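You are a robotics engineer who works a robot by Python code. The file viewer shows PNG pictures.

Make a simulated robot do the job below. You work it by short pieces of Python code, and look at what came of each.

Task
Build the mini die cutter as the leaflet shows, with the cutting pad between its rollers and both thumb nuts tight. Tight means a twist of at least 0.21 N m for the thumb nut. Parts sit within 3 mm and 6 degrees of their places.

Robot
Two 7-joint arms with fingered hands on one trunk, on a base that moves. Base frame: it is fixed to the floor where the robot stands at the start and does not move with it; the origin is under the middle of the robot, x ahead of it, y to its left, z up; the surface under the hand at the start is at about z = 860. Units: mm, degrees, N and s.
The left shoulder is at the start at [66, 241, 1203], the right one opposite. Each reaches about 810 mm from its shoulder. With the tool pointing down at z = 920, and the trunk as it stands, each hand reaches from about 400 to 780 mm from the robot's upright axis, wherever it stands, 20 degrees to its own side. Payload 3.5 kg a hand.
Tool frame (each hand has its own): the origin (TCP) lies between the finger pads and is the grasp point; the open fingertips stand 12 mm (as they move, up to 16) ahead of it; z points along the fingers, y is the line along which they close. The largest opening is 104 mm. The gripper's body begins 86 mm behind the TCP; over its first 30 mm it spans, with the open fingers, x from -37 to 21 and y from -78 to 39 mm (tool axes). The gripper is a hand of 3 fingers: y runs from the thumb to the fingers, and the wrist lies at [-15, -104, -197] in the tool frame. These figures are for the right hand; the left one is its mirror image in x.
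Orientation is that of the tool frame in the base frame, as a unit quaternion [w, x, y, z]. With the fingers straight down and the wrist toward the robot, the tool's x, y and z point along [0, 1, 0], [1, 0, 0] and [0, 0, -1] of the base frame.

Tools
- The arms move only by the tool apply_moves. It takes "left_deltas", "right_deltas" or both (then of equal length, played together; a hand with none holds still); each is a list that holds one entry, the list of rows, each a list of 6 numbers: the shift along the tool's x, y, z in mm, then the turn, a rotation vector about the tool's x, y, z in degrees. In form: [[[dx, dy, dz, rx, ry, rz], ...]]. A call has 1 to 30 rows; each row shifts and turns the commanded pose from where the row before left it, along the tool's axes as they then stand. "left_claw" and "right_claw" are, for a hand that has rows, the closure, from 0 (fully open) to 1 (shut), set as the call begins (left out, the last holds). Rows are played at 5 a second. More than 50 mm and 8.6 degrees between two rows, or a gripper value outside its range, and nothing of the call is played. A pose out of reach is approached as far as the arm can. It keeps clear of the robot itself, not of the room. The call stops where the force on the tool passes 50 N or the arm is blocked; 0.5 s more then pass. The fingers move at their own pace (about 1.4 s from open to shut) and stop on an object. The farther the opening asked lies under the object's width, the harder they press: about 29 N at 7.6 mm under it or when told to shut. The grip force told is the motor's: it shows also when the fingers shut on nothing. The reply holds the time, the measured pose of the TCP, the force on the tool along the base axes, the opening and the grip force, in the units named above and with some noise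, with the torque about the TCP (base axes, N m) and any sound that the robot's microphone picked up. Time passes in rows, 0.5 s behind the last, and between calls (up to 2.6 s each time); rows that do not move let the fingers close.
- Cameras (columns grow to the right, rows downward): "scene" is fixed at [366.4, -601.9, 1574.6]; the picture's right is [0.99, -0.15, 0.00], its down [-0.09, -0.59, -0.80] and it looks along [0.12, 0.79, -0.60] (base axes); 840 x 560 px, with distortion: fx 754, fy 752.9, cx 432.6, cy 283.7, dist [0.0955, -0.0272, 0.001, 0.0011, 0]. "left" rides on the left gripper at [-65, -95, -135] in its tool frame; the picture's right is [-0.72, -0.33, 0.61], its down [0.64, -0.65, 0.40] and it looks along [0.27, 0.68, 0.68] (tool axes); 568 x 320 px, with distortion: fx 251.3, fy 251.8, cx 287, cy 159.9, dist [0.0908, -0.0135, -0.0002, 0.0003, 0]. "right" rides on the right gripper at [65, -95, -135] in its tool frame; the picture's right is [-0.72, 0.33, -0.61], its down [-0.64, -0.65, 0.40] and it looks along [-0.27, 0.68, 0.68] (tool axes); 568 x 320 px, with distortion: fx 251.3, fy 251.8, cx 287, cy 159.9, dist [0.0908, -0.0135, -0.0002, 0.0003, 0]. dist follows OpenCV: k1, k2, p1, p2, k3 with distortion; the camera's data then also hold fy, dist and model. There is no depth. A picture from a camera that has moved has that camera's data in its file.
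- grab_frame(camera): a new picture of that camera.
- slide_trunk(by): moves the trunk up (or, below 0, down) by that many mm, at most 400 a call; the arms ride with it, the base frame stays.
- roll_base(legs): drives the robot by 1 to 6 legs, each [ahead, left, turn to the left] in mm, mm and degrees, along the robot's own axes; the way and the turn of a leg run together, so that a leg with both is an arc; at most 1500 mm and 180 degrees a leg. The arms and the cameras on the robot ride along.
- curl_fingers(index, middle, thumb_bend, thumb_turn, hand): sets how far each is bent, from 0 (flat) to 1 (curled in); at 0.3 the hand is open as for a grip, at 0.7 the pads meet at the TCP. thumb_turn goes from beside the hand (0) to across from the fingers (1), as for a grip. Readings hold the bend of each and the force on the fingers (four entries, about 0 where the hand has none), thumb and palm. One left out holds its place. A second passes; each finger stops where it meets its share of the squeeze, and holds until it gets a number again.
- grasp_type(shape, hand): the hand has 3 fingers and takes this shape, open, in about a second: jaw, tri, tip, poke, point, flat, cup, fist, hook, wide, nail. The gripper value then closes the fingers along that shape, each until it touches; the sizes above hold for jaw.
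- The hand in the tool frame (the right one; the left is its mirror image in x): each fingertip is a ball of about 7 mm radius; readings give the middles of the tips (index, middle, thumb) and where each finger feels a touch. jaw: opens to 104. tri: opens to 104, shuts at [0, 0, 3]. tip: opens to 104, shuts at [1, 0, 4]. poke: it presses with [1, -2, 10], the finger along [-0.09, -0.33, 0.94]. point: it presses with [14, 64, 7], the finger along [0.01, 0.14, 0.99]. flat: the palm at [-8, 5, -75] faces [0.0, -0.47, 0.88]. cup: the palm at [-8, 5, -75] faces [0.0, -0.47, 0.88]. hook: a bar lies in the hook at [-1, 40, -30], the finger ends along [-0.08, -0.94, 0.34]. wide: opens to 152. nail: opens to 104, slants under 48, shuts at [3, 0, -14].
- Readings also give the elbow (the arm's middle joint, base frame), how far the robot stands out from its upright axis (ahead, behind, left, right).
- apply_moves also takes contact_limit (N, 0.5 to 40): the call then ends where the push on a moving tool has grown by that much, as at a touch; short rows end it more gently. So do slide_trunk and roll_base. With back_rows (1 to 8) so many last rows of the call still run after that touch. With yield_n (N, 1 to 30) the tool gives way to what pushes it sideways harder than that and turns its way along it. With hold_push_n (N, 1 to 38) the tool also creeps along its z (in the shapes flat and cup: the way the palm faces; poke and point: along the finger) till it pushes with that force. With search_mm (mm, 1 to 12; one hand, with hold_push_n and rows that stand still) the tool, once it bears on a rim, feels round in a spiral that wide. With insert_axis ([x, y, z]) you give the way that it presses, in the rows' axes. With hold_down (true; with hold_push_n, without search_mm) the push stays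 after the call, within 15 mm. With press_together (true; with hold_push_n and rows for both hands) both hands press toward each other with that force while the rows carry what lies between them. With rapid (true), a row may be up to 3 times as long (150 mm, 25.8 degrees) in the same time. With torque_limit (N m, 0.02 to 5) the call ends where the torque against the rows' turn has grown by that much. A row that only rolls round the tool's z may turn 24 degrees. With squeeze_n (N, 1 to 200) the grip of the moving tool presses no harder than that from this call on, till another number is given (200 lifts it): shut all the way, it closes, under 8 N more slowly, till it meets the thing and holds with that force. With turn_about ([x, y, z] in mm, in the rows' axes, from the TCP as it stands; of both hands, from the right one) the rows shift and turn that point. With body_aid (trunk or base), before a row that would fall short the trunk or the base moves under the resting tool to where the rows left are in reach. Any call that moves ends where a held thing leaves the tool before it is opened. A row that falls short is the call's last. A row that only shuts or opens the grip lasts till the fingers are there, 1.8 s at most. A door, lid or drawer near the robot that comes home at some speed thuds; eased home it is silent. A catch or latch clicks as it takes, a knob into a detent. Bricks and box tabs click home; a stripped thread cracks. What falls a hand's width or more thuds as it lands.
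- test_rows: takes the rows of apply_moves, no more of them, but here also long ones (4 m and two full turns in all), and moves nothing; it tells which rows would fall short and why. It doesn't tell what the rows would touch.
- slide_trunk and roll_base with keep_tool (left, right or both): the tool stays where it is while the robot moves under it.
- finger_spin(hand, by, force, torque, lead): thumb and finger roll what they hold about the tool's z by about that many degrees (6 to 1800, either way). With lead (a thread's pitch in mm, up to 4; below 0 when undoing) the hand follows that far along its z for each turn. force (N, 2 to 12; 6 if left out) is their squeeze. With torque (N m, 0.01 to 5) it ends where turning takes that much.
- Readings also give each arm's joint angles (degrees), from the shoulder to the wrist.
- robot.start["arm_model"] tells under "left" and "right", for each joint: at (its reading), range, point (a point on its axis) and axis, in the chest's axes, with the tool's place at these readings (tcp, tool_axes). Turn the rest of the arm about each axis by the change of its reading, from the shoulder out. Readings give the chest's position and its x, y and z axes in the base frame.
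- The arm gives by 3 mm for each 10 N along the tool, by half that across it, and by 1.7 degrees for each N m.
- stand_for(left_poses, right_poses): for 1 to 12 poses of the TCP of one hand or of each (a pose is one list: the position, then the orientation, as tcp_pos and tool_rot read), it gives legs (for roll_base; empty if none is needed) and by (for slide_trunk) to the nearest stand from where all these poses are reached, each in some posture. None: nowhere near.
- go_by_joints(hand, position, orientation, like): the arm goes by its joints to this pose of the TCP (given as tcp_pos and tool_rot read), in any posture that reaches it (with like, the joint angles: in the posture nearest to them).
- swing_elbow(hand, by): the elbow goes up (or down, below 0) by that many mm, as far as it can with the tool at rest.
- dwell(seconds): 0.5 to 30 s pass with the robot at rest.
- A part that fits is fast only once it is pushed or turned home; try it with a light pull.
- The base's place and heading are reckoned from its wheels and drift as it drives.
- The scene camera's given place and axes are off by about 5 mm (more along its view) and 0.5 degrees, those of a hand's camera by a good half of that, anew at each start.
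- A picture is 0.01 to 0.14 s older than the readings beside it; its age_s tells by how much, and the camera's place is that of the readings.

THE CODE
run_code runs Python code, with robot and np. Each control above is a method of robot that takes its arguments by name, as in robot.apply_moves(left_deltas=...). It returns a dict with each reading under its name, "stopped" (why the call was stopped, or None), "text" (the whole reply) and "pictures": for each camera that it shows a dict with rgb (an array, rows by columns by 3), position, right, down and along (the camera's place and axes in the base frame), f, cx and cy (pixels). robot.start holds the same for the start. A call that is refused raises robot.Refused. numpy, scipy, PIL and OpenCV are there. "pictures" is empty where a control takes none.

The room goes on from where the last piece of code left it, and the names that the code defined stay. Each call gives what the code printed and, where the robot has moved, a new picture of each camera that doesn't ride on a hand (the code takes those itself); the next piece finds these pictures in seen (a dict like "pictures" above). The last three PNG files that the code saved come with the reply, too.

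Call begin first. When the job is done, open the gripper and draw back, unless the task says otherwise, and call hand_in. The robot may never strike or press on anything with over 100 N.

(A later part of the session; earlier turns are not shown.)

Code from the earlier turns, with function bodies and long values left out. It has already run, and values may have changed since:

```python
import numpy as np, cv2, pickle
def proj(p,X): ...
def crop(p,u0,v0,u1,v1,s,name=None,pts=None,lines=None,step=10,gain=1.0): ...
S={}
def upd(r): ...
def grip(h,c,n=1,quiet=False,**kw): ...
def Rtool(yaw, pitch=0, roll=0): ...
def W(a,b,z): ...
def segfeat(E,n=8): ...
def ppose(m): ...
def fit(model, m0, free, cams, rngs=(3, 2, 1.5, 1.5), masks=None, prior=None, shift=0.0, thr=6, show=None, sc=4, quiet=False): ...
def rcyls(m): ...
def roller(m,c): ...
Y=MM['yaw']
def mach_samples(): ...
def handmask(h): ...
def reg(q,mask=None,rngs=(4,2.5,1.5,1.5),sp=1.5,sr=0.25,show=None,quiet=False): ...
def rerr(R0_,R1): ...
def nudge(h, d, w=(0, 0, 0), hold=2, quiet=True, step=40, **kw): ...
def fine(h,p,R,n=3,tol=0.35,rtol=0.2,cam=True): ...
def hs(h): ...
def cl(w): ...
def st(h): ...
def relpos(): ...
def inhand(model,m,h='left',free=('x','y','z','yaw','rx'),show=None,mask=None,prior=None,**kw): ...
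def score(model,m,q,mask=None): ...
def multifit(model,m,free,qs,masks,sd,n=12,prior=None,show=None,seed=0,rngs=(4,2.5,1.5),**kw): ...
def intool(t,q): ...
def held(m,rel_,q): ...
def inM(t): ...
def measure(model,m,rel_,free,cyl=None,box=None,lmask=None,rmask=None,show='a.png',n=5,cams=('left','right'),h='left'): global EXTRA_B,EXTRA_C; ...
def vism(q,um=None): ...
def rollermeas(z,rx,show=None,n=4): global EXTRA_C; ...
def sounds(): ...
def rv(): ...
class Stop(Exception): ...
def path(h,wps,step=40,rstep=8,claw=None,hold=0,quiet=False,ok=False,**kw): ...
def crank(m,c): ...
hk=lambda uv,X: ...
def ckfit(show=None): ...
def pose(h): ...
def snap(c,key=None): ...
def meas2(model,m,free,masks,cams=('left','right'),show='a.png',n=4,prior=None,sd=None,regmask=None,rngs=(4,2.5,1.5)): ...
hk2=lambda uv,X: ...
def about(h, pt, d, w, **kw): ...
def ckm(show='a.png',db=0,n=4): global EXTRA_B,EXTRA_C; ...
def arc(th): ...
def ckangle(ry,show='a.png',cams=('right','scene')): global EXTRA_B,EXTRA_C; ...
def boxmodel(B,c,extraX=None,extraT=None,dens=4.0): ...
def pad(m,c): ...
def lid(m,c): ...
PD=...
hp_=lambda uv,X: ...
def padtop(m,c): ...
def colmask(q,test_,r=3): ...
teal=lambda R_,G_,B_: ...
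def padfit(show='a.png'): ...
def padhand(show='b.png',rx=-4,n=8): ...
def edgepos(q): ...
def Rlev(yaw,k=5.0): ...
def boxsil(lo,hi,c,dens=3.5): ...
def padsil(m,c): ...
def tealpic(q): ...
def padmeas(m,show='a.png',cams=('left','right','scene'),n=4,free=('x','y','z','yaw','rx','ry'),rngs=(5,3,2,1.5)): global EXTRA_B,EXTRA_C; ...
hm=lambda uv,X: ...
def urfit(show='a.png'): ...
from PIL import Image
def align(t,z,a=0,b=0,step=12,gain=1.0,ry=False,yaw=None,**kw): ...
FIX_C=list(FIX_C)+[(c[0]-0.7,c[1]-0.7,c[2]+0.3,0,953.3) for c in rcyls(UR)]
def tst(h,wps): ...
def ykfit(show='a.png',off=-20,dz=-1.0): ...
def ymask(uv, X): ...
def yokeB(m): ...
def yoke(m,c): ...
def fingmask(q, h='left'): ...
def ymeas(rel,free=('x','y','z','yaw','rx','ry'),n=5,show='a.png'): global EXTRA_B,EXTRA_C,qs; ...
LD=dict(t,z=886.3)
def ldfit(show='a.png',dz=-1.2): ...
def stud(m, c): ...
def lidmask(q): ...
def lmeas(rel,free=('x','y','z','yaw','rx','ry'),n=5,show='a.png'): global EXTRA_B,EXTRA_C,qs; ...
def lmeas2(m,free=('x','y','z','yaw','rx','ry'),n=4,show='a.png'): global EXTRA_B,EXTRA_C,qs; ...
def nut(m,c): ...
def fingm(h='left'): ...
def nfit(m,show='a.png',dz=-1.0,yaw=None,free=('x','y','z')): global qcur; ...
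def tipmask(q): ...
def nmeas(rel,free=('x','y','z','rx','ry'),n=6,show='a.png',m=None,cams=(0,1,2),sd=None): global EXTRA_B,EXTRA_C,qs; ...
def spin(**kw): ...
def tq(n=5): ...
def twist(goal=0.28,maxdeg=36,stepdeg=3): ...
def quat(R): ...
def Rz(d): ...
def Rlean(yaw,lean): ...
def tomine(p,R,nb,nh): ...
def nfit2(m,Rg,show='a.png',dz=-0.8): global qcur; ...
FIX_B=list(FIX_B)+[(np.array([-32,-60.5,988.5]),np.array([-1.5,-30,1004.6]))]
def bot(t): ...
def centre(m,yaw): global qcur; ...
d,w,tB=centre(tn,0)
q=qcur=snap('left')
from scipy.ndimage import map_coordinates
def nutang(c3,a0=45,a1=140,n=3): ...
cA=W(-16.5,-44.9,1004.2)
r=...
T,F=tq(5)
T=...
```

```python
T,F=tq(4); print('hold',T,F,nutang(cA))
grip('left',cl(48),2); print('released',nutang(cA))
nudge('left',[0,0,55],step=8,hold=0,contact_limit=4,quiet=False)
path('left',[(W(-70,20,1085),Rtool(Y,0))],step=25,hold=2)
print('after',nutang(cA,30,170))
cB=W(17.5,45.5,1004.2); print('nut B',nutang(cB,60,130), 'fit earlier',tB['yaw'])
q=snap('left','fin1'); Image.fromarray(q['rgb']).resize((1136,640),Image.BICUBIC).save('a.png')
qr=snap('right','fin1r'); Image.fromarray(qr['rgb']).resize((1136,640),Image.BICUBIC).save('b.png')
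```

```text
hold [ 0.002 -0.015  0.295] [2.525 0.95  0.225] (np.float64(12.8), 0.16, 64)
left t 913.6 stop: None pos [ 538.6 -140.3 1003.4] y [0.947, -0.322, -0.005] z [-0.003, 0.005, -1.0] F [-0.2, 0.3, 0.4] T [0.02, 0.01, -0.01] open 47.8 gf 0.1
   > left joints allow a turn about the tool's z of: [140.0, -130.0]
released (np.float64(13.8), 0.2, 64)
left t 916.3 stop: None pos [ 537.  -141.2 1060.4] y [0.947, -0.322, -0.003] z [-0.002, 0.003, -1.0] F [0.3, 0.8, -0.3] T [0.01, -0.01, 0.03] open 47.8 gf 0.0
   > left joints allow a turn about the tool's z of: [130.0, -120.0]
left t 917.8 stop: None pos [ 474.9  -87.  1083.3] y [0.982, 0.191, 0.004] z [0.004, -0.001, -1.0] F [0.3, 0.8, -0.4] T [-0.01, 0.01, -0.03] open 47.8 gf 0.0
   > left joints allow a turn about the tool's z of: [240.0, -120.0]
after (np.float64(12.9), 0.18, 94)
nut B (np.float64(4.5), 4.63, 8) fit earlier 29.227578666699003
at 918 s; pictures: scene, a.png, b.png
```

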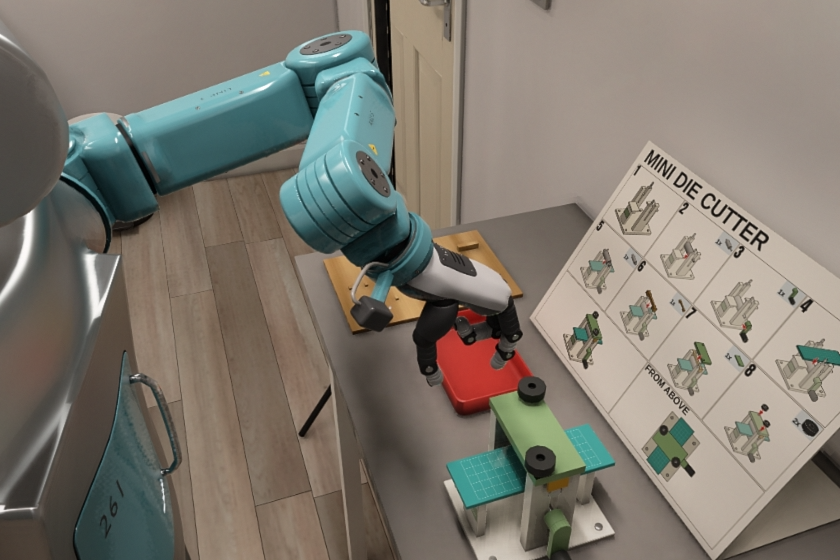

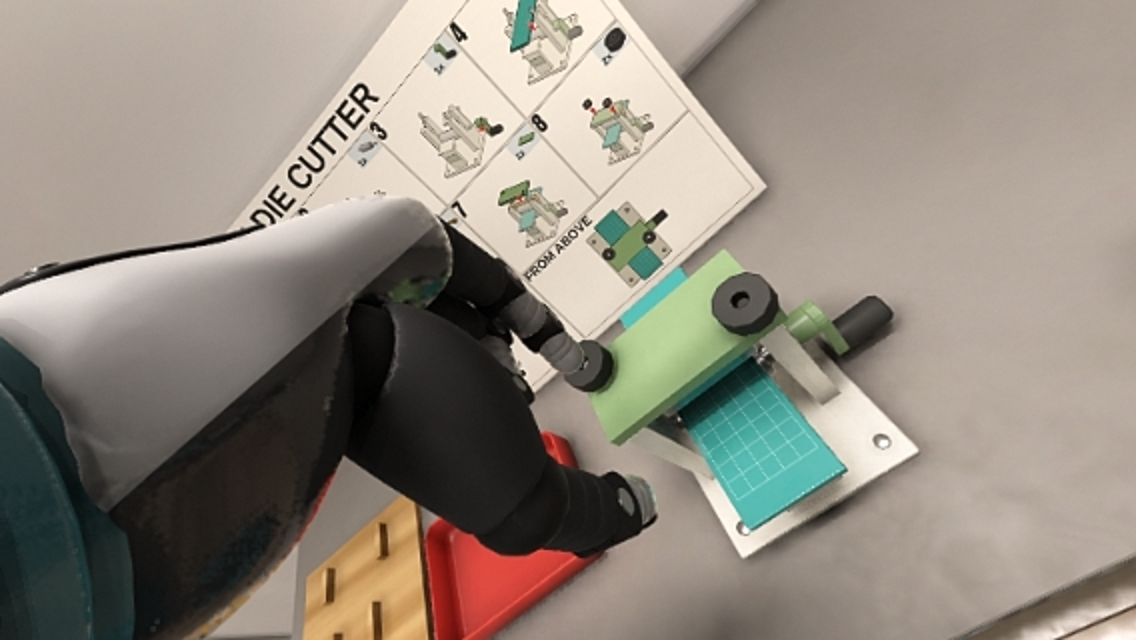

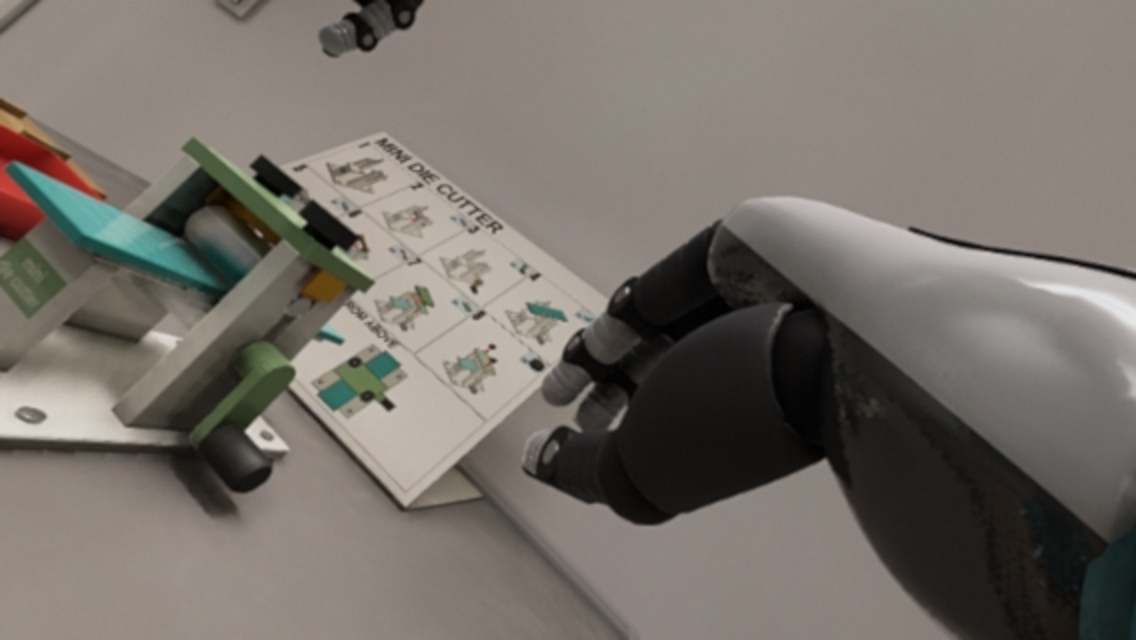

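```python
def nutang(c3,a0=45,a1=140,n=3,ch=1):
    g=np.mean([snap('scene')['rgb'].astype(float)[...,ch] for i in range(n)],0); qq=snap('scene')
    th=np.radians(np.arange(a0,a1,1.5)); rr=np.linspace(11.5,18.5,71); R_=[]
    for a in th:
        X=c3+np.stack([rr*np.cos(a),rr*np.sin(a),0*rr],1); uv=proj(qq,X); v=map_coordinates(g,[uv[:,1],uv[:,0]],order=3)
        lo,hi=v[:8].mean(),v[-8:].mean(); m=(lo+hi)/2
        i=np.argmax(v>m); R_.append(rr[i-1]+(m-v[i-1])/(v[i]-v[i-1])*(rr[1]-rr[0]) if hi-lo>25 and i>0 else np.nan)
    R_=np.array(R_); ok=np.isfinite(R_); th=th[ok]; R_=R_[ok]
    A=np.stack([np.ones_like(th),np.cos(th),np.sin(th),np.cos(12*th),np.sin(12*th)],1); x=np.linalg.lstsq(A,R_,rcond=None)[0]
    return float(round((np.degrees(np.arctan2(x[4],x[3]))/12-15)%30,1)),round(float(np.hypot(x[3],x[4])),2),int(ok.sum())
print('B',nutang(cB,ch=0),nutang(cB,20,110,ch=0))
pb=W(17.5,45.5,1003)
path('left',[(pb+[0,0,50],Rtool(29,0)),(pb+[0,0,17],Rtool(29,0))],step=20,hold=2,contact_limit=4)
d,w,tn=centre(dict(tB,x=pb[0],y=pb[1]),29)
nudge('left',[d[0],d[1],d[2]+5],w,step=4,hold=2,contact_limit=3)
d,w,tn=centre(tn,29)
nudge('left',d,step=2,hold=2,contact_limit=3,quiet=False)
d,w,tn=centre(tn,29)
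print('B',nutang(cB,ch=0),nutang(cB,60,140,ch=0))
```

```text
B (5.8, 0.11, 64) (4.0, 0.15, 60)
left t 923.5 stop: None pos [ 553.4  -44.6 1020.3] y [0.877, 0.48, -0.003] z [-0.003, -0.001, -1.0] F [0.2, -0.6, -0.3] T [0.02, 0.02, 0.01] open 47.8 gf 0.0
   > left joints allow a turn about the tool's z of: [190.0, -110.0]
score 0.89
  cam 0 50 med 0.09 []
{'x': (553.5, 0.18), 'y': (-42.08, 0.26), 'z': (1004.63, 0.42), 'yaw': (61.3, 2.09)}
[  1.397   0.804 -18.024] [ 0.251 -0.111  0.328]
score 0.82
  cam 0 41 med 0.14 []
{'x': (553.75, 0.23), 'y': (-43.68, 0.33), 'z': (1004.2, 0.48), 'yaw': (91.6, 2.1)}
[-0.172  0.016 -3.82 ] [-0.282  0.01  -0.262]
left t 925.9 stop: None pos [ 554.1  -45.5 1004.2] y [0.872, 0.49, 0.004] z [0.001, 0.006, -1.0] F [0.4, 0.2, 0.4] T [0.01, 0.03, 0.02] open 47.8 gf 0.0
   > left joints allow a turn about the tool's z of: [190.0, -100.0]
score 0.87
  cam 0 40 med 0.08 []
{'x': (554.11, 0.21), 'y': (-43.63, 0.29), 'z': (1004.64, 0.42), 'yaw': (122.47, 2.12)}
[0.05  0.127 0.055] [-0.26   0.013 -0.25 ]
B (3.5, 0.17, 64) (2.4, 0.12, 54)
at 926 s; pictures: scene, a.png
```

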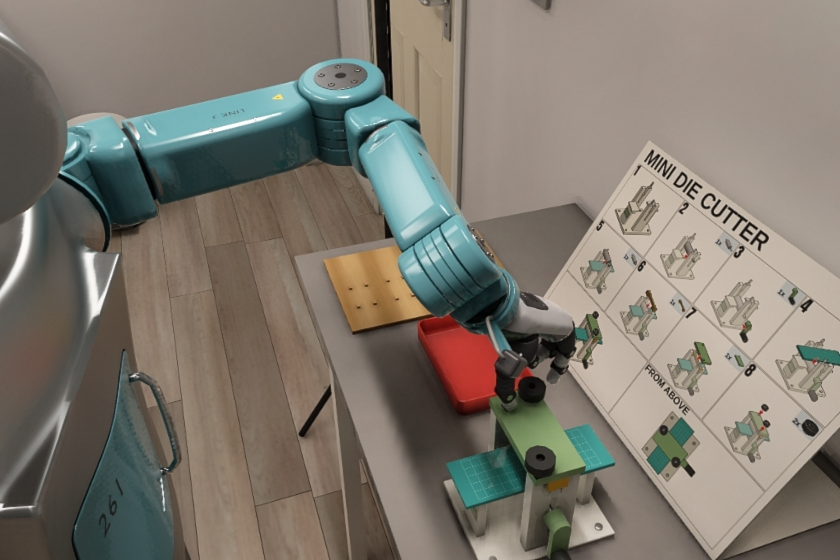

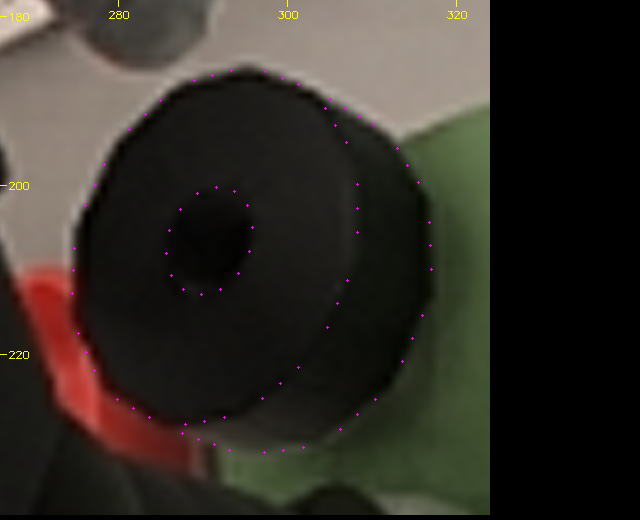

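```python
nudge('left',[-0.2,-0.2,-0.3],[0,0,2.5],hold=2)
angB=lambda: nutang(cB,60,135,ch=0)
print('before',angB())
grip('left',1.0,2,squeeze_n=17); hs('left')
T,F=tq(3); print('gripped',T,F,angB())
for i in range(7):
    T=twist(0.29,3); print('   angle',angB())
    if T[2]>0.275: break
T,F=tq(4); print('hold',T,F,angB()); sounds()
```

```text
before (25.8, 0.2, 40)
left t 928.8 stop: None pos [ 554.6  -44.  1002.4] y [0.849, 0.528, 0.003] z [-0.001, 0.007, -1.0] F [1.2, 1.3, -0.4] T [-0.02, -0.04, 0.0] open 25.4 gf 11.6
   > left joints allow a turn about the tool's z of: [200.0, -100.0]
  tips [[-0.9, 19.4, 4.1], [8.9, -3.9, -55.2], [0.3, -20.7, 1.8]] ff [12.1, 0.0, 0.0, 0.0, 10.6, 0.1] open 25.4 gf 11.6 F [1.2, 1.3, -0.4] T [-0.02, -0.04, 0.0] q [102.6, 22.6, -96.3, 104.1, 59.3, -99.4, 111.4]
gripped [-0.02   0.003  0.03 ] [0.867 3.067 0.8  ] (28.9, 0.32, 50)
3 T [ 0.01  -0.023  0.02 ] F [1.167 2.267 0.833] tips [[0.4, 18.8, 4.2], [-0.4, -19.9, 2.7]] ff [16.7, 0.0, 0.0, 0.1, 14.3, 0.0] None []
   angle (3.8, 0.15, 45)
3 T [0.003 0.003 0.   ] F [ 0.5    0.6   -0.167] tips [[0.4, 18.8, 4.2], [-0.4, -19.9, 2.7]] ff [15.1, 0.1, 0.1, 0.0, 15.0, 0.0] None []
   angle (5.8, 0.11, 47)
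3 T [0.007 0.    0.057] F [-0.833  0.3    0.3  ] tips [[0.4, 18.8, 4.2], [-1.4, -20.1, 2.8]] ff [14.2, 0.0, 0.1, 0.0, 15.0, 0.1] None []
   angle (7.1, 0.04, 50)
3 T [0.    0.007 0.103] F [ 0.6   -0.033  0.1  ] tips [[0.4, 18.8, 4.2], [-1.4, -20.1, 2.8]] ff [14.5, 0.1, 0.0, 0.0, 14.5, 0.0] None []
   angle (2.3, 0.04, 50)
3 T [ 0.    -0.027  0.087] F [ 1.533 -0.7   -2.267] tips [[0.4, 18.8, 4.2], [0.5, -18.7, 2.5]] ff [15.3, 0.0, 0.0, 0.0, 13.8, 0.1] None []
   angle (2.9, 0.06, 50)
3 T [-0.007 -0.013  0.163] F [ 0.167 -0.167  0.1  ] tips [[-0.1, 17.2, 4.1], [0.5, -18.7, 2.5]] ff [14.1, 0.0, 0.0, 0.0, 13.4, 0.1] None []
   angle (2.6, 0.09, 50)
3 T [ 0.007 -0.043  0.183] F [ 2.6    0.633 -0.267] tips [[-0.2, 17.9, 3.8], [0.5, -18.7, 2.5]] ff [15.8, 0.0, 0.0, 0.0, 13.2, 0.0] None []
   angle (2.0, 0.07, 50)
hold [ 0.02  -0.03   0.173] [2.575 0.25  0.15 ] (1.6, 0.08, 50)
at 944 s; pictures: scene
```

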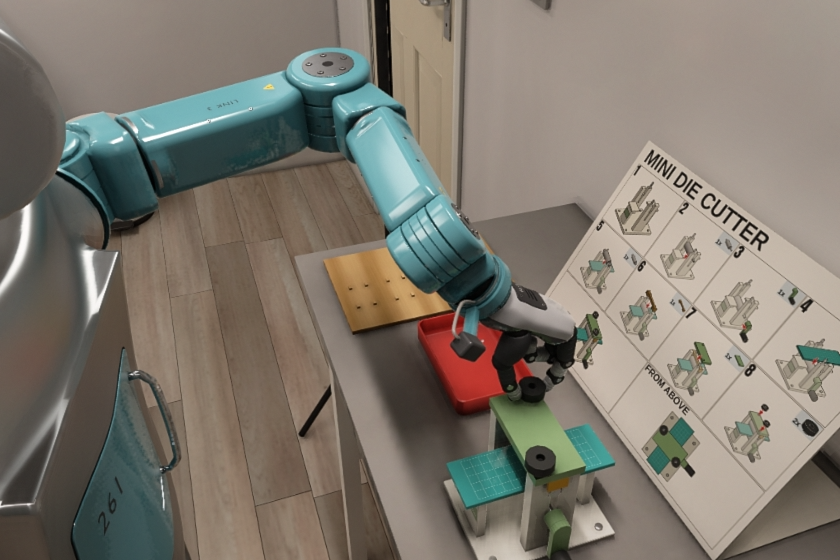

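```python
import io,contextlib
def angL(m,show=None):
    global qcur
    q=qcur=snap('left'); res=[]
    with contextlib.redirect_stdout(io.StringIO()):
        p=q['tcp']; t0=fit(nut,dict(m,x=p[0],y=p[1],z=1004.5),['x','y','z'],[q],masks=[fingm()],prior=dict(z=0.6),rngs=(5,3,2,1.5))
    c3=np.array([t0['x'],t0['y'],t0['z']]); g=q['rgb'].astype(float).mean(2); ty=np.degrees(np.arctan2(q['R'][1,1],q['R'][0,1]))
    A=[];Rr=[]
    for k,(a0,a1,dz) in enumerate([(ty+45,ty+125,0),(ty-135,ty-55,-m['H'])]):
        for a in np.radians(np.arange(a0,a1,1.5)):
            rr=np.linspace(12.8,17.2,45); X=c3+np.stack([rr*np.cos(a),rr*np.sin(a),0*rr+dz],1); uv=proj(q,X); v=map_coordinates(g,[uv[:,1],uv[:,0]],order=3)
            lo,hi=v[:6].mean(),v[-6:].mean(); mm=(lo+hi)/2; i=np.argmax(v>mm)
            if hi-lo>14 and i>0:
                Rr.append(rr[i-1]+(mm-v[i-1])/(v[i]-v[i-1])*(rr[1]-rr[0])); b=[1,np.cos(a),np.sin(a)]
                A.append((b+[0,0,0] if k==0 else [0,0,0]+b)+[np.cos(12*a),np.sin(12*a)])
    x=np.linalg.lstsq(np.array(A),np.array(Rr),rcond=None)[0]
    if show: crop(q,265,175,325,240,14,show,gain=2.4)
    return float(round((np.degrees(np.arctan2(x[7],x[6]))/12-15)%30,1)),round(float(np.hypot(x[6],x[7])),2),len(Rr),'tool',round(float(ty),1)
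print(angL(tn,'b.png'),angL(tn))
```

```text
(0.8, 0.15, 87, 'tool', 11.1) (1.0, 0.15, 87, 'tool', 11.1)
at 944 s; pictures: b.png
```

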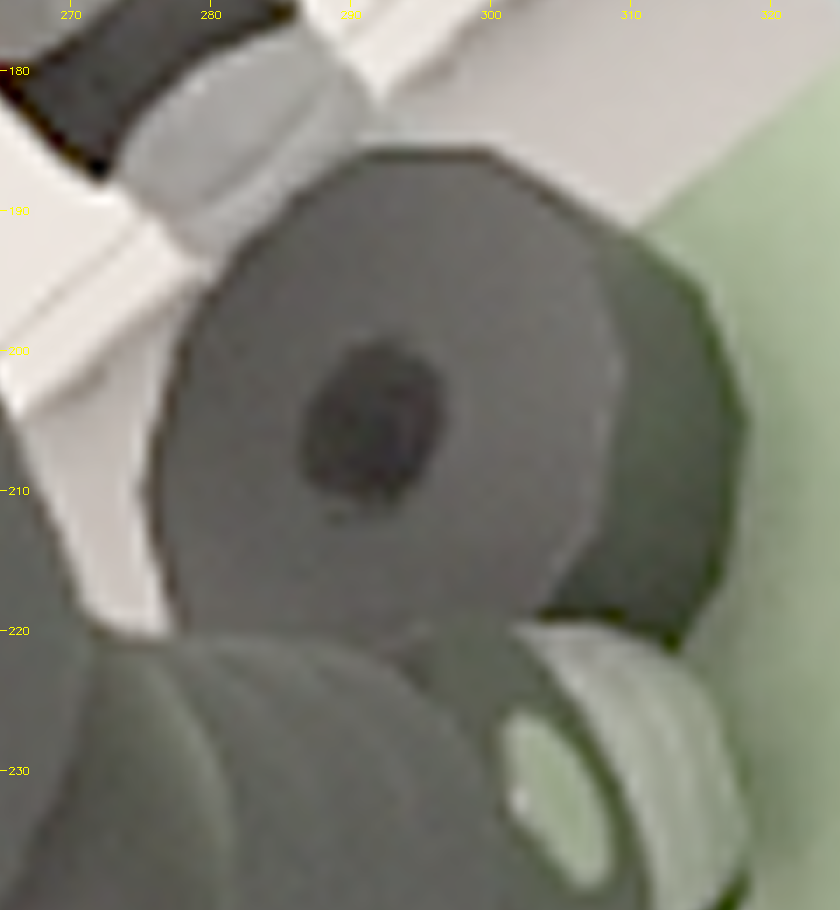

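```python
grip('left',1.0,2,squeeze_n=25); hs('left')
T,F=tq(3); print('gripped',T,F,angL(tn))
for i in range(9):
    T=twist(0.29,3); print('   angle',angL(tn))
    if T[2]>0.285: break
T,F=tq(4); print('hold',T,F,angL(tn,'b.png')); sounds()
```

```text
left t 944.3 stop: None pos [ 555.   -44.  1002.6] y [0.982, 0.191, -0.002] z [-0.003, 0.005, -1.0] F [1.6, 1.2, 0.0] T [0.0, -0.05, 0.12] open 21.1 gf 25.5
   > left joints allow a turn about the tool's z of: [180.0, -120.0]
  tips [[-0.6, 16.5, 3.7], [8.9, -2.9, -58.7], [0.5, -18.7, 2.5]] ff [23.0, 0.1, 0.0, 0.0, 20.7, 0.1] open 21.1 gf 25.5 F [1.6, 1.2, 0.0] T [0.0, -0.05, 0.12] q [102.8, 30.0, -96.8, 110.1, 56.2, -86.2, 93.6]
gripped [ 0.02 -0.04  0.15] [2.567 0.433 0.133] (1.0, 0.16, 86, 'tool', 11.1)
3 T [ 0.02  -0.027  0.213] F [ 0.533  1.867 -0.1  ] tips [[-0.6, 16.5, 3.7], [0.5, -18.7, 2.5]] ff [22.6, 0.0, 0.1, 0.0, 21.6, 0.0] None []
   angle (2.1, 0.25, 90, 'tool', 8.2)
3 T [ 0.027 -0.033  0.253] F [-0.2    1.767  0.2  ] tips [[-0.6, 16.5, 3.7], [-1.3, -19.2, 2.3]] ff [22.7, 0.0, 0.1, 0.1, 22.2, 0.0] None []
   angle (1.8, 0.13, 83, 'tool', 5.4)
3 T [0.03  0.    0.283] F [-0.533  0.4   -0.233] tips [[-0.6, 16.5, 3.7], [-2.4, -19.5, 1.6]] ff [23.4, 0.0, 0.0, 0.0, 23.4, 0.1] None []
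   angle (0.4, 0.14, 83, 'tool', 2.6)
3 T [ 0.03  -0.02   0.323] F [ 2.8    0.3   -0.333] tips [[-0.6, 16.5, 3.7], [-2.4, -19.5, 1.6]] ff [25.5, 0.1, 0.0, 0.0, 23.0, 0.0] None []
   angle (30.0, 0.31, 83, 'tool', -0.7)
hold [ 0.023 -0.037  0.338] [ 2.575 -0.525  0.15 ] (30.0, 0.3, 83, 'tool', -0.6)
at 953 s; pictures: scene, b.png
```

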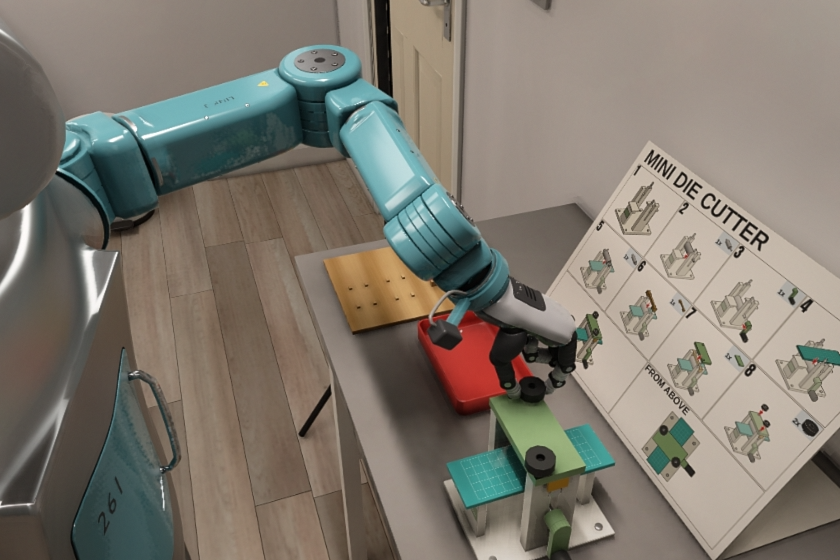

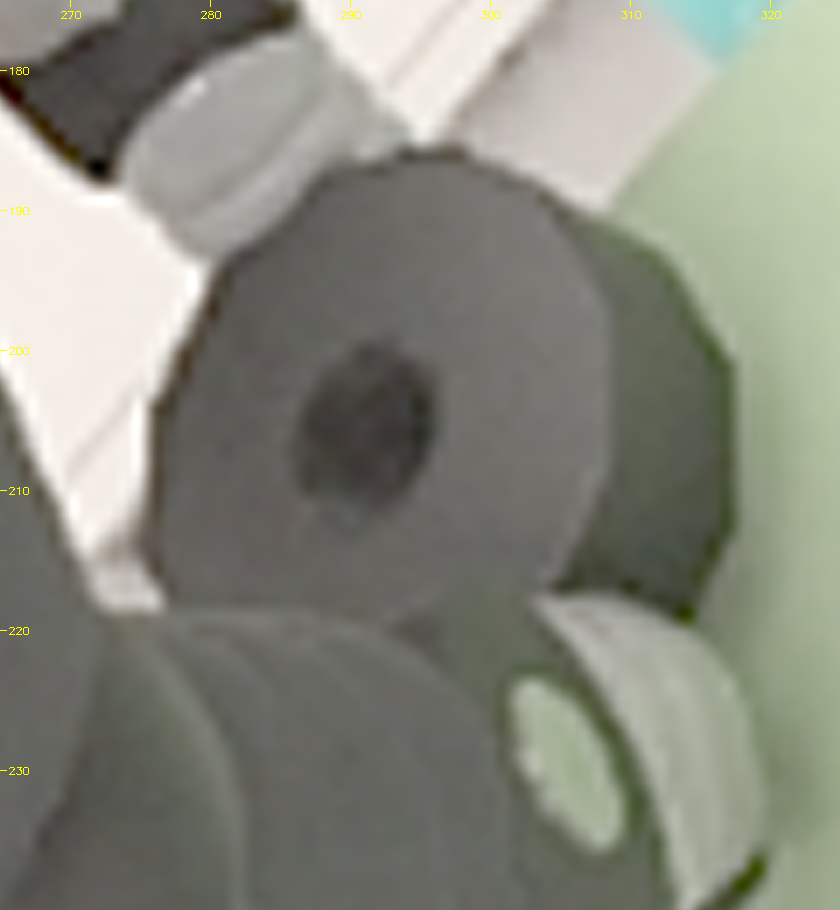

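```python
np.set_printoptions(precision=2,suppress=True)
grip('left',cl(48),2); print('released',angL(tn)); sounds()
nudge('left',[0,0,55],step=8,hold=0,contact_limit=4,quiet=False)
path('left',[(W(-75,30,1085),Rtool(Y,0))],step=25,hold=2)
print('A',nutang(cA,30,170))
FIX_B=list(FIX_B)+[(np.array([2,30,988.5]),np.array([33,61,1004.8]))]
EXTRA_B=list(FIX_B); EXTRA_C=list(FIX_C)
qs=[reg(snap('left'),handmask('left')),reg(snap('right'),handmask('right')),reg(snap('scene'),None)]
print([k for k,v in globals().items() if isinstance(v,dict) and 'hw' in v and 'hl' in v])
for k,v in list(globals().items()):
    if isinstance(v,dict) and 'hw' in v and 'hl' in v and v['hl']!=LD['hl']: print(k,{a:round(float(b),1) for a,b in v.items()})
```

```text
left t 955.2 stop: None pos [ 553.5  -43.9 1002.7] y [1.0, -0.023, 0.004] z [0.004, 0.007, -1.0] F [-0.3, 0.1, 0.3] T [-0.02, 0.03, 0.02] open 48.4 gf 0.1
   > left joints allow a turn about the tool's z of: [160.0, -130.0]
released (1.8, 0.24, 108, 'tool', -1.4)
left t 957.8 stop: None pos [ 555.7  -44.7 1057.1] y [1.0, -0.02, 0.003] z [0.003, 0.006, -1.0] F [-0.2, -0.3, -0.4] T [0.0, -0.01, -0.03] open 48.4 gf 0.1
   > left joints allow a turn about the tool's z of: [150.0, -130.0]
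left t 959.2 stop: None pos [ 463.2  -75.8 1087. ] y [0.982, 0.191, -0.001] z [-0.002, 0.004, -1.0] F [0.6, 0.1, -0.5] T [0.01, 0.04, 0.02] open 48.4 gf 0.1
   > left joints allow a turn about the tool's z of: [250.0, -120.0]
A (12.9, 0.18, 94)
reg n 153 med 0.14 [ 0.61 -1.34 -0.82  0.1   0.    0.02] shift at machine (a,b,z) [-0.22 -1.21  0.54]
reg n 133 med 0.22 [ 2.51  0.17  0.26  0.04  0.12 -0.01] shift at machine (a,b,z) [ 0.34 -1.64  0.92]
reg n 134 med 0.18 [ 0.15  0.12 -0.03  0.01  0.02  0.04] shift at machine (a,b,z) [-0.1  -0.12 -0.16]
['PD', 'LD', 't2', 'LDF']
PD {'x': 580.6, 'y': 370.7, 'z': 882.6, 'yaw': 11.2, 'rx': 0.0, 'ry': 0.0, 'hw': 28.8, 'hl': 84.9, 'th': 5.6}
at 959 s; pictures: scene
```

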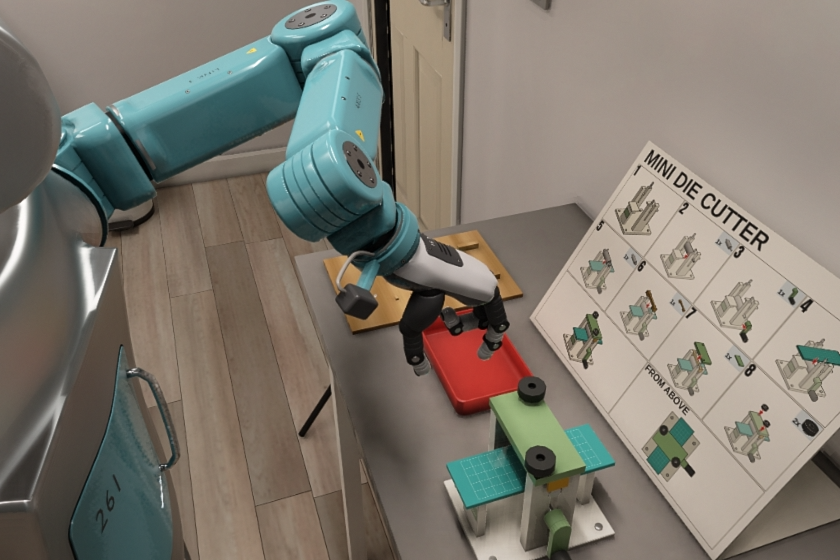

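```python
from PIL import Image
ql=snap('left'); qr=snap('right'); qsn=snap('scene')
Image.fromarray(ql['rgb']).resize((1136,640),Image.LANCZOS).save('a.png')
Image.fromarray(qr['rgb']).resize((1136,640),Image.LANCZOS).save('b.png')
Image.fromarray(qsn['rgb']).resize((1680,1120),Image.LANCZOS).save('c.png')
print(pose('left'),pose('right'))
print(PD)
```

```text
(array([ 462.6,  -73.7, 1087. ]), array([[-0.19,  0.98, -0.  ],
       [ 0.98,  0.19,  0.  ],
       [ 0.  , -0.  , -1.  ]])) (array([ 519.5, -325. , 1005.2]), array([[-0.71,  0.43,  0.56],
       [ 0.7 ,  0.44,  0.56],
       [-0.  ,  0.79, -0.62]]))
{'x': 580.6352658770645, 'y': 370.71292694329264, 'z': 882.6, 'yaw': 11.15491788974456, 'rx': 0, 'ry': 0, 'hw': 28.8, 'hl': 84.9, 'th': 5.6}
at 959 s; pictures: a.png, b.png, c.png
```

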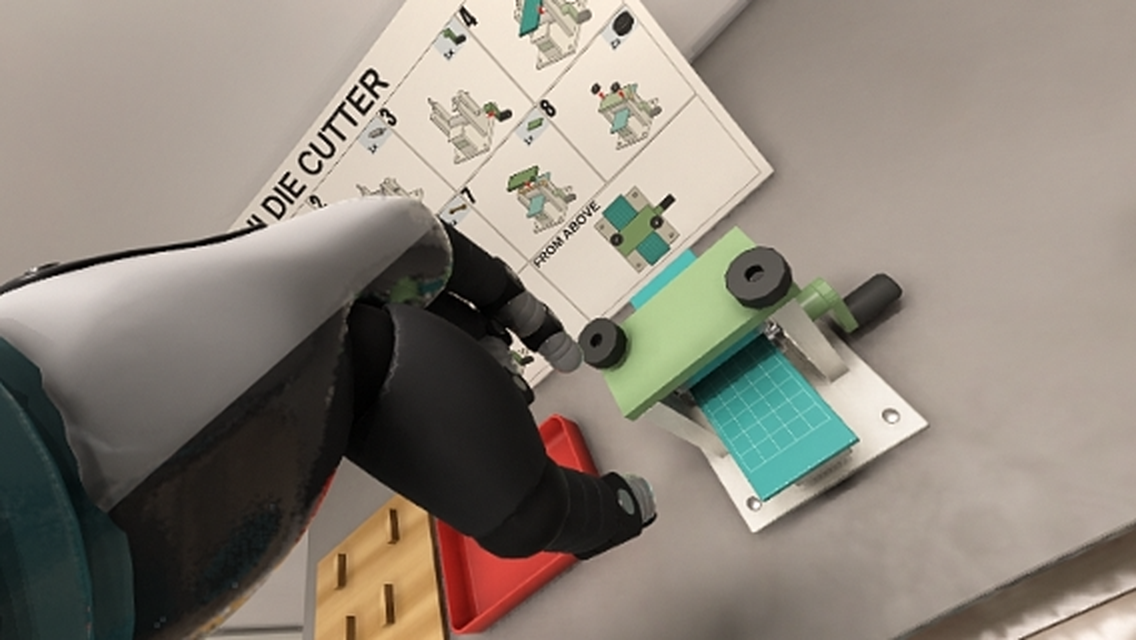

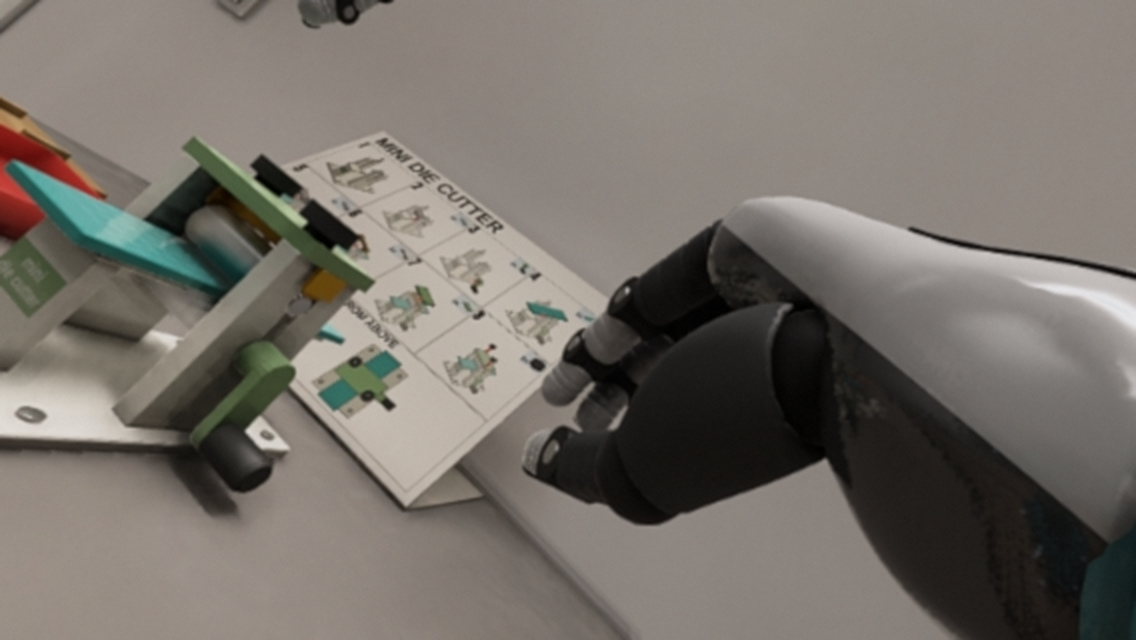

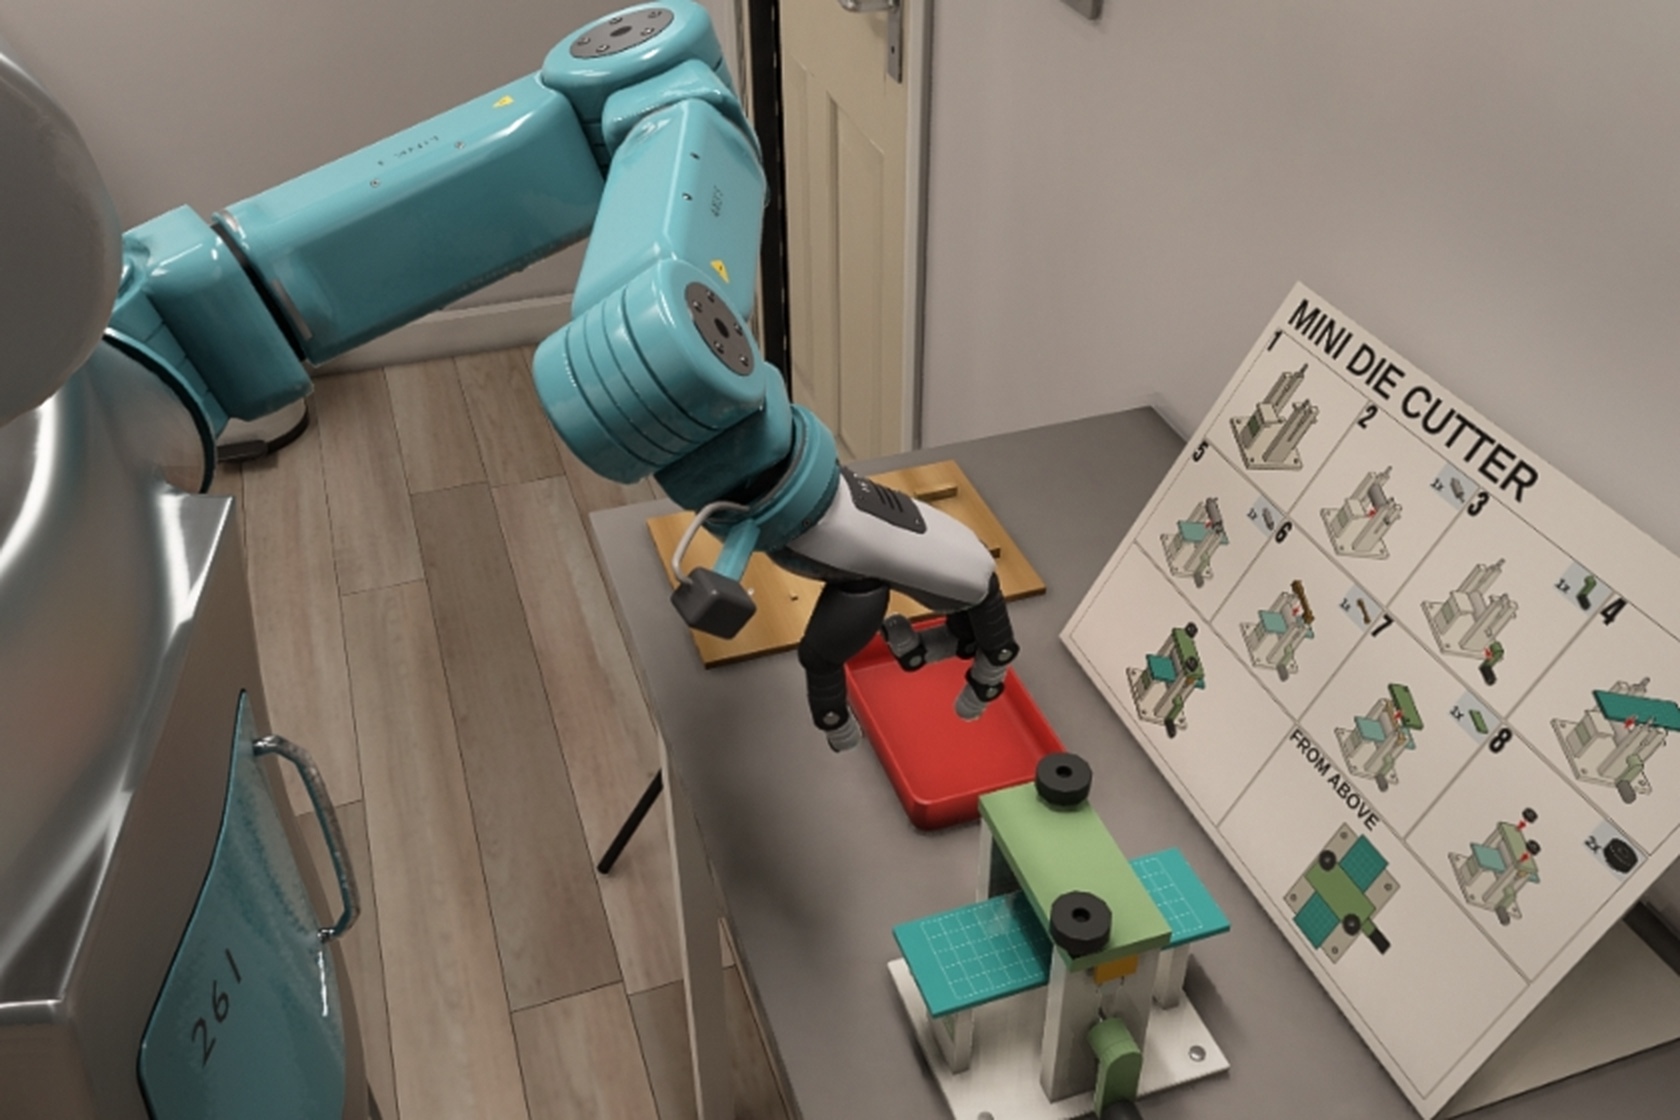

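```python
m=dict(PD); m['x'],m['y'],m['z']=W(0,0,938.4); m['yaw']=Y-90
masks=[vism(q,colmask(q,teal)) for q in qs]
try:
    t=multifit(padtop,m,['x','y','yaw','z'],qs,masks,dict(x=1.5,y=1.5,yaw=1,z=0.3),n=6,prior=dict(x=5,y=5,yaw=5,z=0.7),show='a.png')
    inM(t)
except Exception as e:
    import traceback; traceback.print_exc()
try:
    t2=ckangle(90,show='b.png')
    print(t2)
except Exception as e:
    import traceback; traceback.print_exc()
```

```text
score 0.81
  cam 0 94 med 0.16 []
  cam 1 79 med 0.28 []
  cam 2 98 med 0.21 []
{'x': (544.71, 0.07), 'y': (-91.58, 0.07), 'yaw': (-78.66, 0.05), 'z': (938.48, 0.06)}
in frame: a -0.49 b 0.27 z 938.48 yaw -89.77 rx 0.00 ry 0.00
reg n 206 med 0.28 [ 3.15 -0.36 -0.28  0.05  0.14  0.07] shift at machine (a,b,z) [-0.19 -2.07  1.31]
reg n 202 med 0.22 [ 0.35 -0.02 -0.    0.01  0.03  0.01] shift at machine (a,b,z) [-0.06 -0.04 -0.1 ]
score 0.58
  cam 0 115 med 0.27 []
  cam 1 72 med 0.16 []
{'x': (556.09, 0.09), 'y': (-144.33, 0.13), 'z': (918.33, 0.12), 'ry': (90.94, 0.23)}
in frame: a 0.51 b -53.68 z 918.33 yaw 0.00 rx 0.00 ry 90.94
({'x': 556.0944637197233, 'y': -144.33183094456572, 'z': 918.3277679768955, 'yaw': 11.117330671196417, 'rx': 0, 'ry': 90.93622977112456, 'r': 9.9, 'rh': 9.9, 'rb': 4.021067245533701, 'L': 38.7, 'h1': 13.9, 'h2': 20.9, 'h3': 52.6}, [{'position': array([ 357.28, -398.08, 1014.03]), 'right': array([ 0.32, -0.7 ,  0.64]), 'down': array([ 0.39, -0.52, -0.76]), 'along': array([0.86, 0.49, 0.11]), 'f': 251.3, 'cx': 287.0, 'cy': 159.9, 'fy': 251.8, 'dist': array([ 0.09, -0.01, -0.  ,  0.  ,  0.  ]), 'model': 'radial', 'age_s': 0.024, 'rgb': array([[[178, 169, 158],
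        [174, 164, 154],
        [170, 160, 150],
        ...,
        [156, 147, 139],
        [155, 145, 138],
        [155, 146, 140]],

       [[174, 165, 154],
        [171, 162, 151],
        [168, 159, 149],
        ...,
        [155, 146, 138],
        [156, 147, 140],
        [156, 147, 140]],

       [[170, 161, 150],
        [169, 159, 149],
        [167, 158, 147],
        ...,
        [155, 146, 139],
        [155, 146, 139],
        [154, 145, 139]],

       ...,

       [[166, 155, 146],
        [166, 156, 147],
        [166, 156, 147],
        ...,
        [ 25,  45,  45],
        [ 28,  51,  51],
        [ 28,  53,  54]],

       [[166, 155, 145],
        [166, 155, 146],
        [165, 154, 145],
        ...,
        [ 26,  46,  45],
        [ 27,  51,  50],
        [ 28,  54,  53]],

       [[167, 156, 146],
        [167, 157, 147],
        [167, 156, 147],
        ...,
        [ 26,  46,  45],
        [ 26,  50,  49],
        [ 28,  54,  52]]], shape=(320, 568, 3), dtype=uint8), 'R': array([[-0.71,  0.43,  0.56],
       [ 0.7 ,  0.44,  0.56],
       [-0.  ,  0.79, -0.62]]), 'tcp': array([ 520.27, -326.04, 1004.59])}, {'position': array([ 365.73, -598.92, 1579.92]), 'right': array([ 0.99, -0.14,  0.  ]), 'down': array([-0.09, -0.6 , -0.8 ]), 'along': array([ 0.11,  0.79, -0.61]), 'f': 754.0, 'cx': 432.6, 'cy': 283.7, 'fy': 752.9, 'dist': array([ 0.1 , -0.03,  0.  ,  0.  ,  0.  ]), 'model': 'radial', 'age_s': 0.04, 'rgb': array([[[158, 144, 138],
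        [157, 144, 137],
        [156, 144, 137],
        ...,
        [162, 153, 143],
        [161, 153, 143],
        [160, 152, 142]],

       [[156, 143, 137],
        [157, 144, 137],
        [156, 144, 137],
        ...,
        [160, 152, 142],
        [161, 152, 142],
        [162, 152, 142]],

       [[156, 144, 137],
        [156, 144, 137],
        [156, 144, 137],
        ...,
        [161, 152, 142],
        [161, 151, 142],
        [163, 152, 143]],

       ...,

       [[ 67,  58,  49],
        [ 67,  57,  49],
        [ 67,  57,  49],
        ...,
        [ 92,  84,  78],
        [ 92,  85,  78],
        [ 91,  83,  76]],

       [[ 67,  57,  49],
        [ 67,  57,  49],
        [ 66,  57,  49],
        ...,
        [ 92,  84,  78],
        [ 92,  85,  78],
        [ 93,  86,  79]],

       [[ 67,  57,  49],
        [ 66,  57,  49],
        [ 66,  57,  48],
        ...,
        [ 93,  85,  78],
        [ 93,  85,  79],
        [ 92,  84,  77]]], shape=(560, 840, 3), dtype=uint8)}])
at 959 s; pictures: a.png, b.png
```

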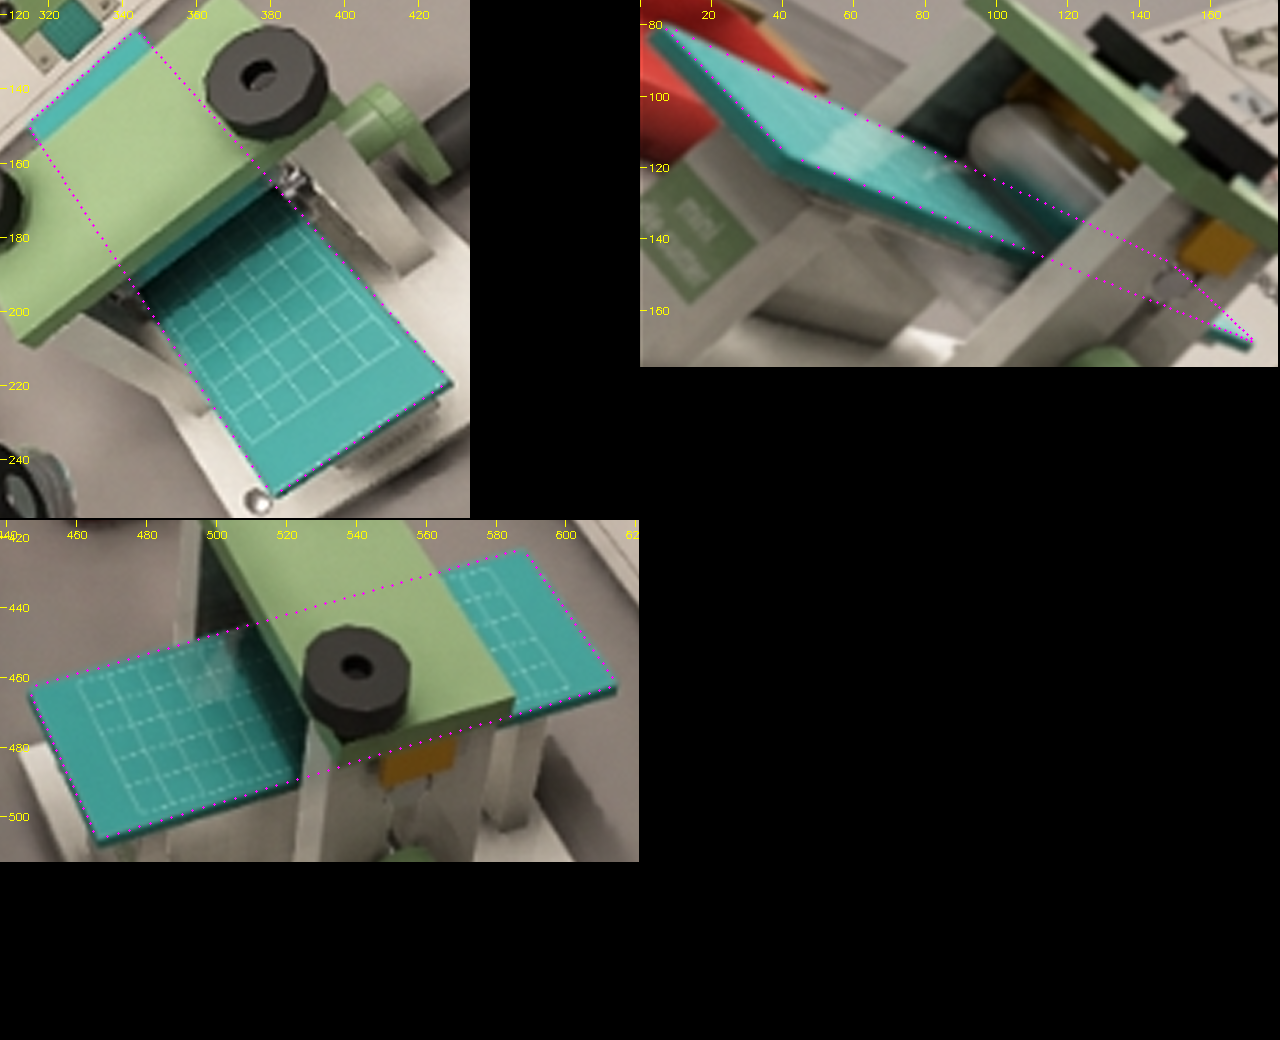

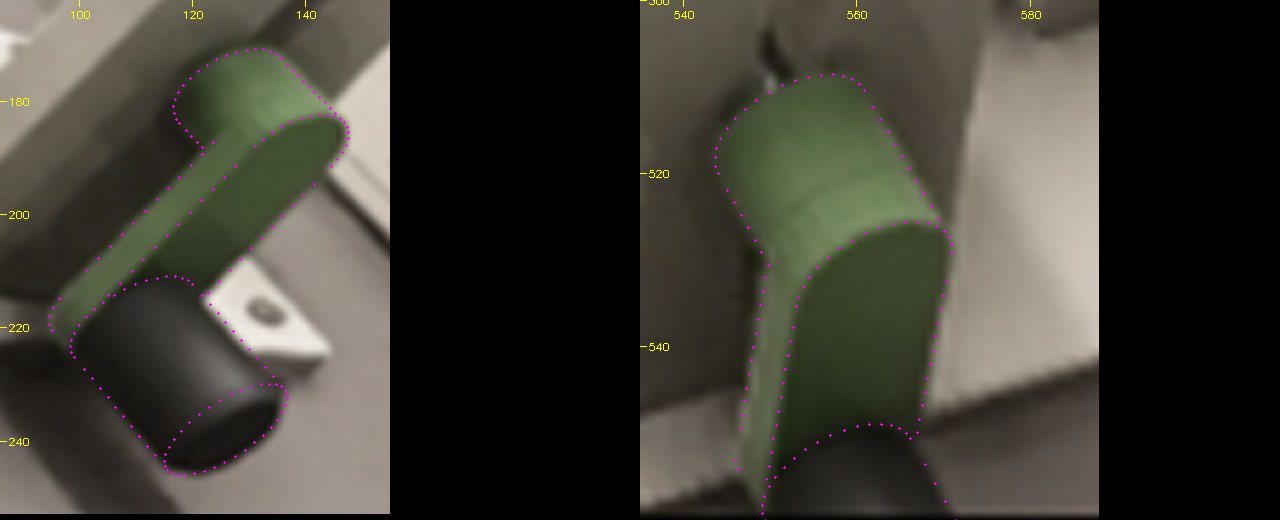

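```python
wl=[(np.array([440,-20,1110.]),pose('left')[1]),(np.array([430,150,1110.]),Rtool(0,0))]
wr=[(np.array([480,-380,1040.]),Rtool(40,45)),(np.array([470,-400,1200.]),Rtool(40,45))]
okl,okr=tst('left',wl),tst('right',wr)
print(okl,okr)
if okl: path('left',wl,claw=0.0,hold=3)
if okr:
    path('right',wr[:1],hold=1)
    path('right',wr[1:],claw=0.0,hold=6)
print(S['left_opening'],S['right_opening'],pose('left')[0],pose('right')[0])
```

```text
every row is in reach
left fingertips at the last pose, as now bent (base frame): [[464.0, 146.0, 1104.0], [429.0, 155.0, 1155.0], [401.0, 146.0, 1106.0]]
every row is in reach
right fingertips at the last pose, as now bent (base frame): [[476.0, -392.0, 1206.0], [487.0, -405.0, 1206.0], [465.0, -408.0, 1189.0]]
True True
left t 961.4 stop: None pos [ 433.8  148.3 1108.7] y [1.0, 0.003, -0.0] z [0.0, -0.003, -1.0] F [0.7, 0.6, 0.1] T [0.0, 0.01, 0.02] open 99.5 gf 0.0
   > left joints allow a turn about the tool's z of: [220.0, -130.0]
right t 962.4 stop: None pos [ 479.9 -382.5 1040.4] y [0.541, 0.452, 0.709] z [0.543, 0.456, -0.706] F [-0.3, 0.8, -1.0] T [-0.02, -0.02, -0.01] open 9.4 gf 0.0
   > right joints allow a turn about the tool's z of: [0.0, 0.0]
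right t 965.2 stop: None pos [ 473.  -402.  1197.6] y [0.54, 0.454, 0.709] z [0.543, 0.456, -0.705] F [0.5, -0.1, -0.1] T [-0.01, 0.0, -0.04] open 97.3 gf 0.0
   > right joints allow a turn about the tool's z of: [0.0, 0.0]
99.5 97.3 [ 433.   150.1 1108.9] [ 472.4 -399.9 1197.6]
at 966 s; pictures: scene
```

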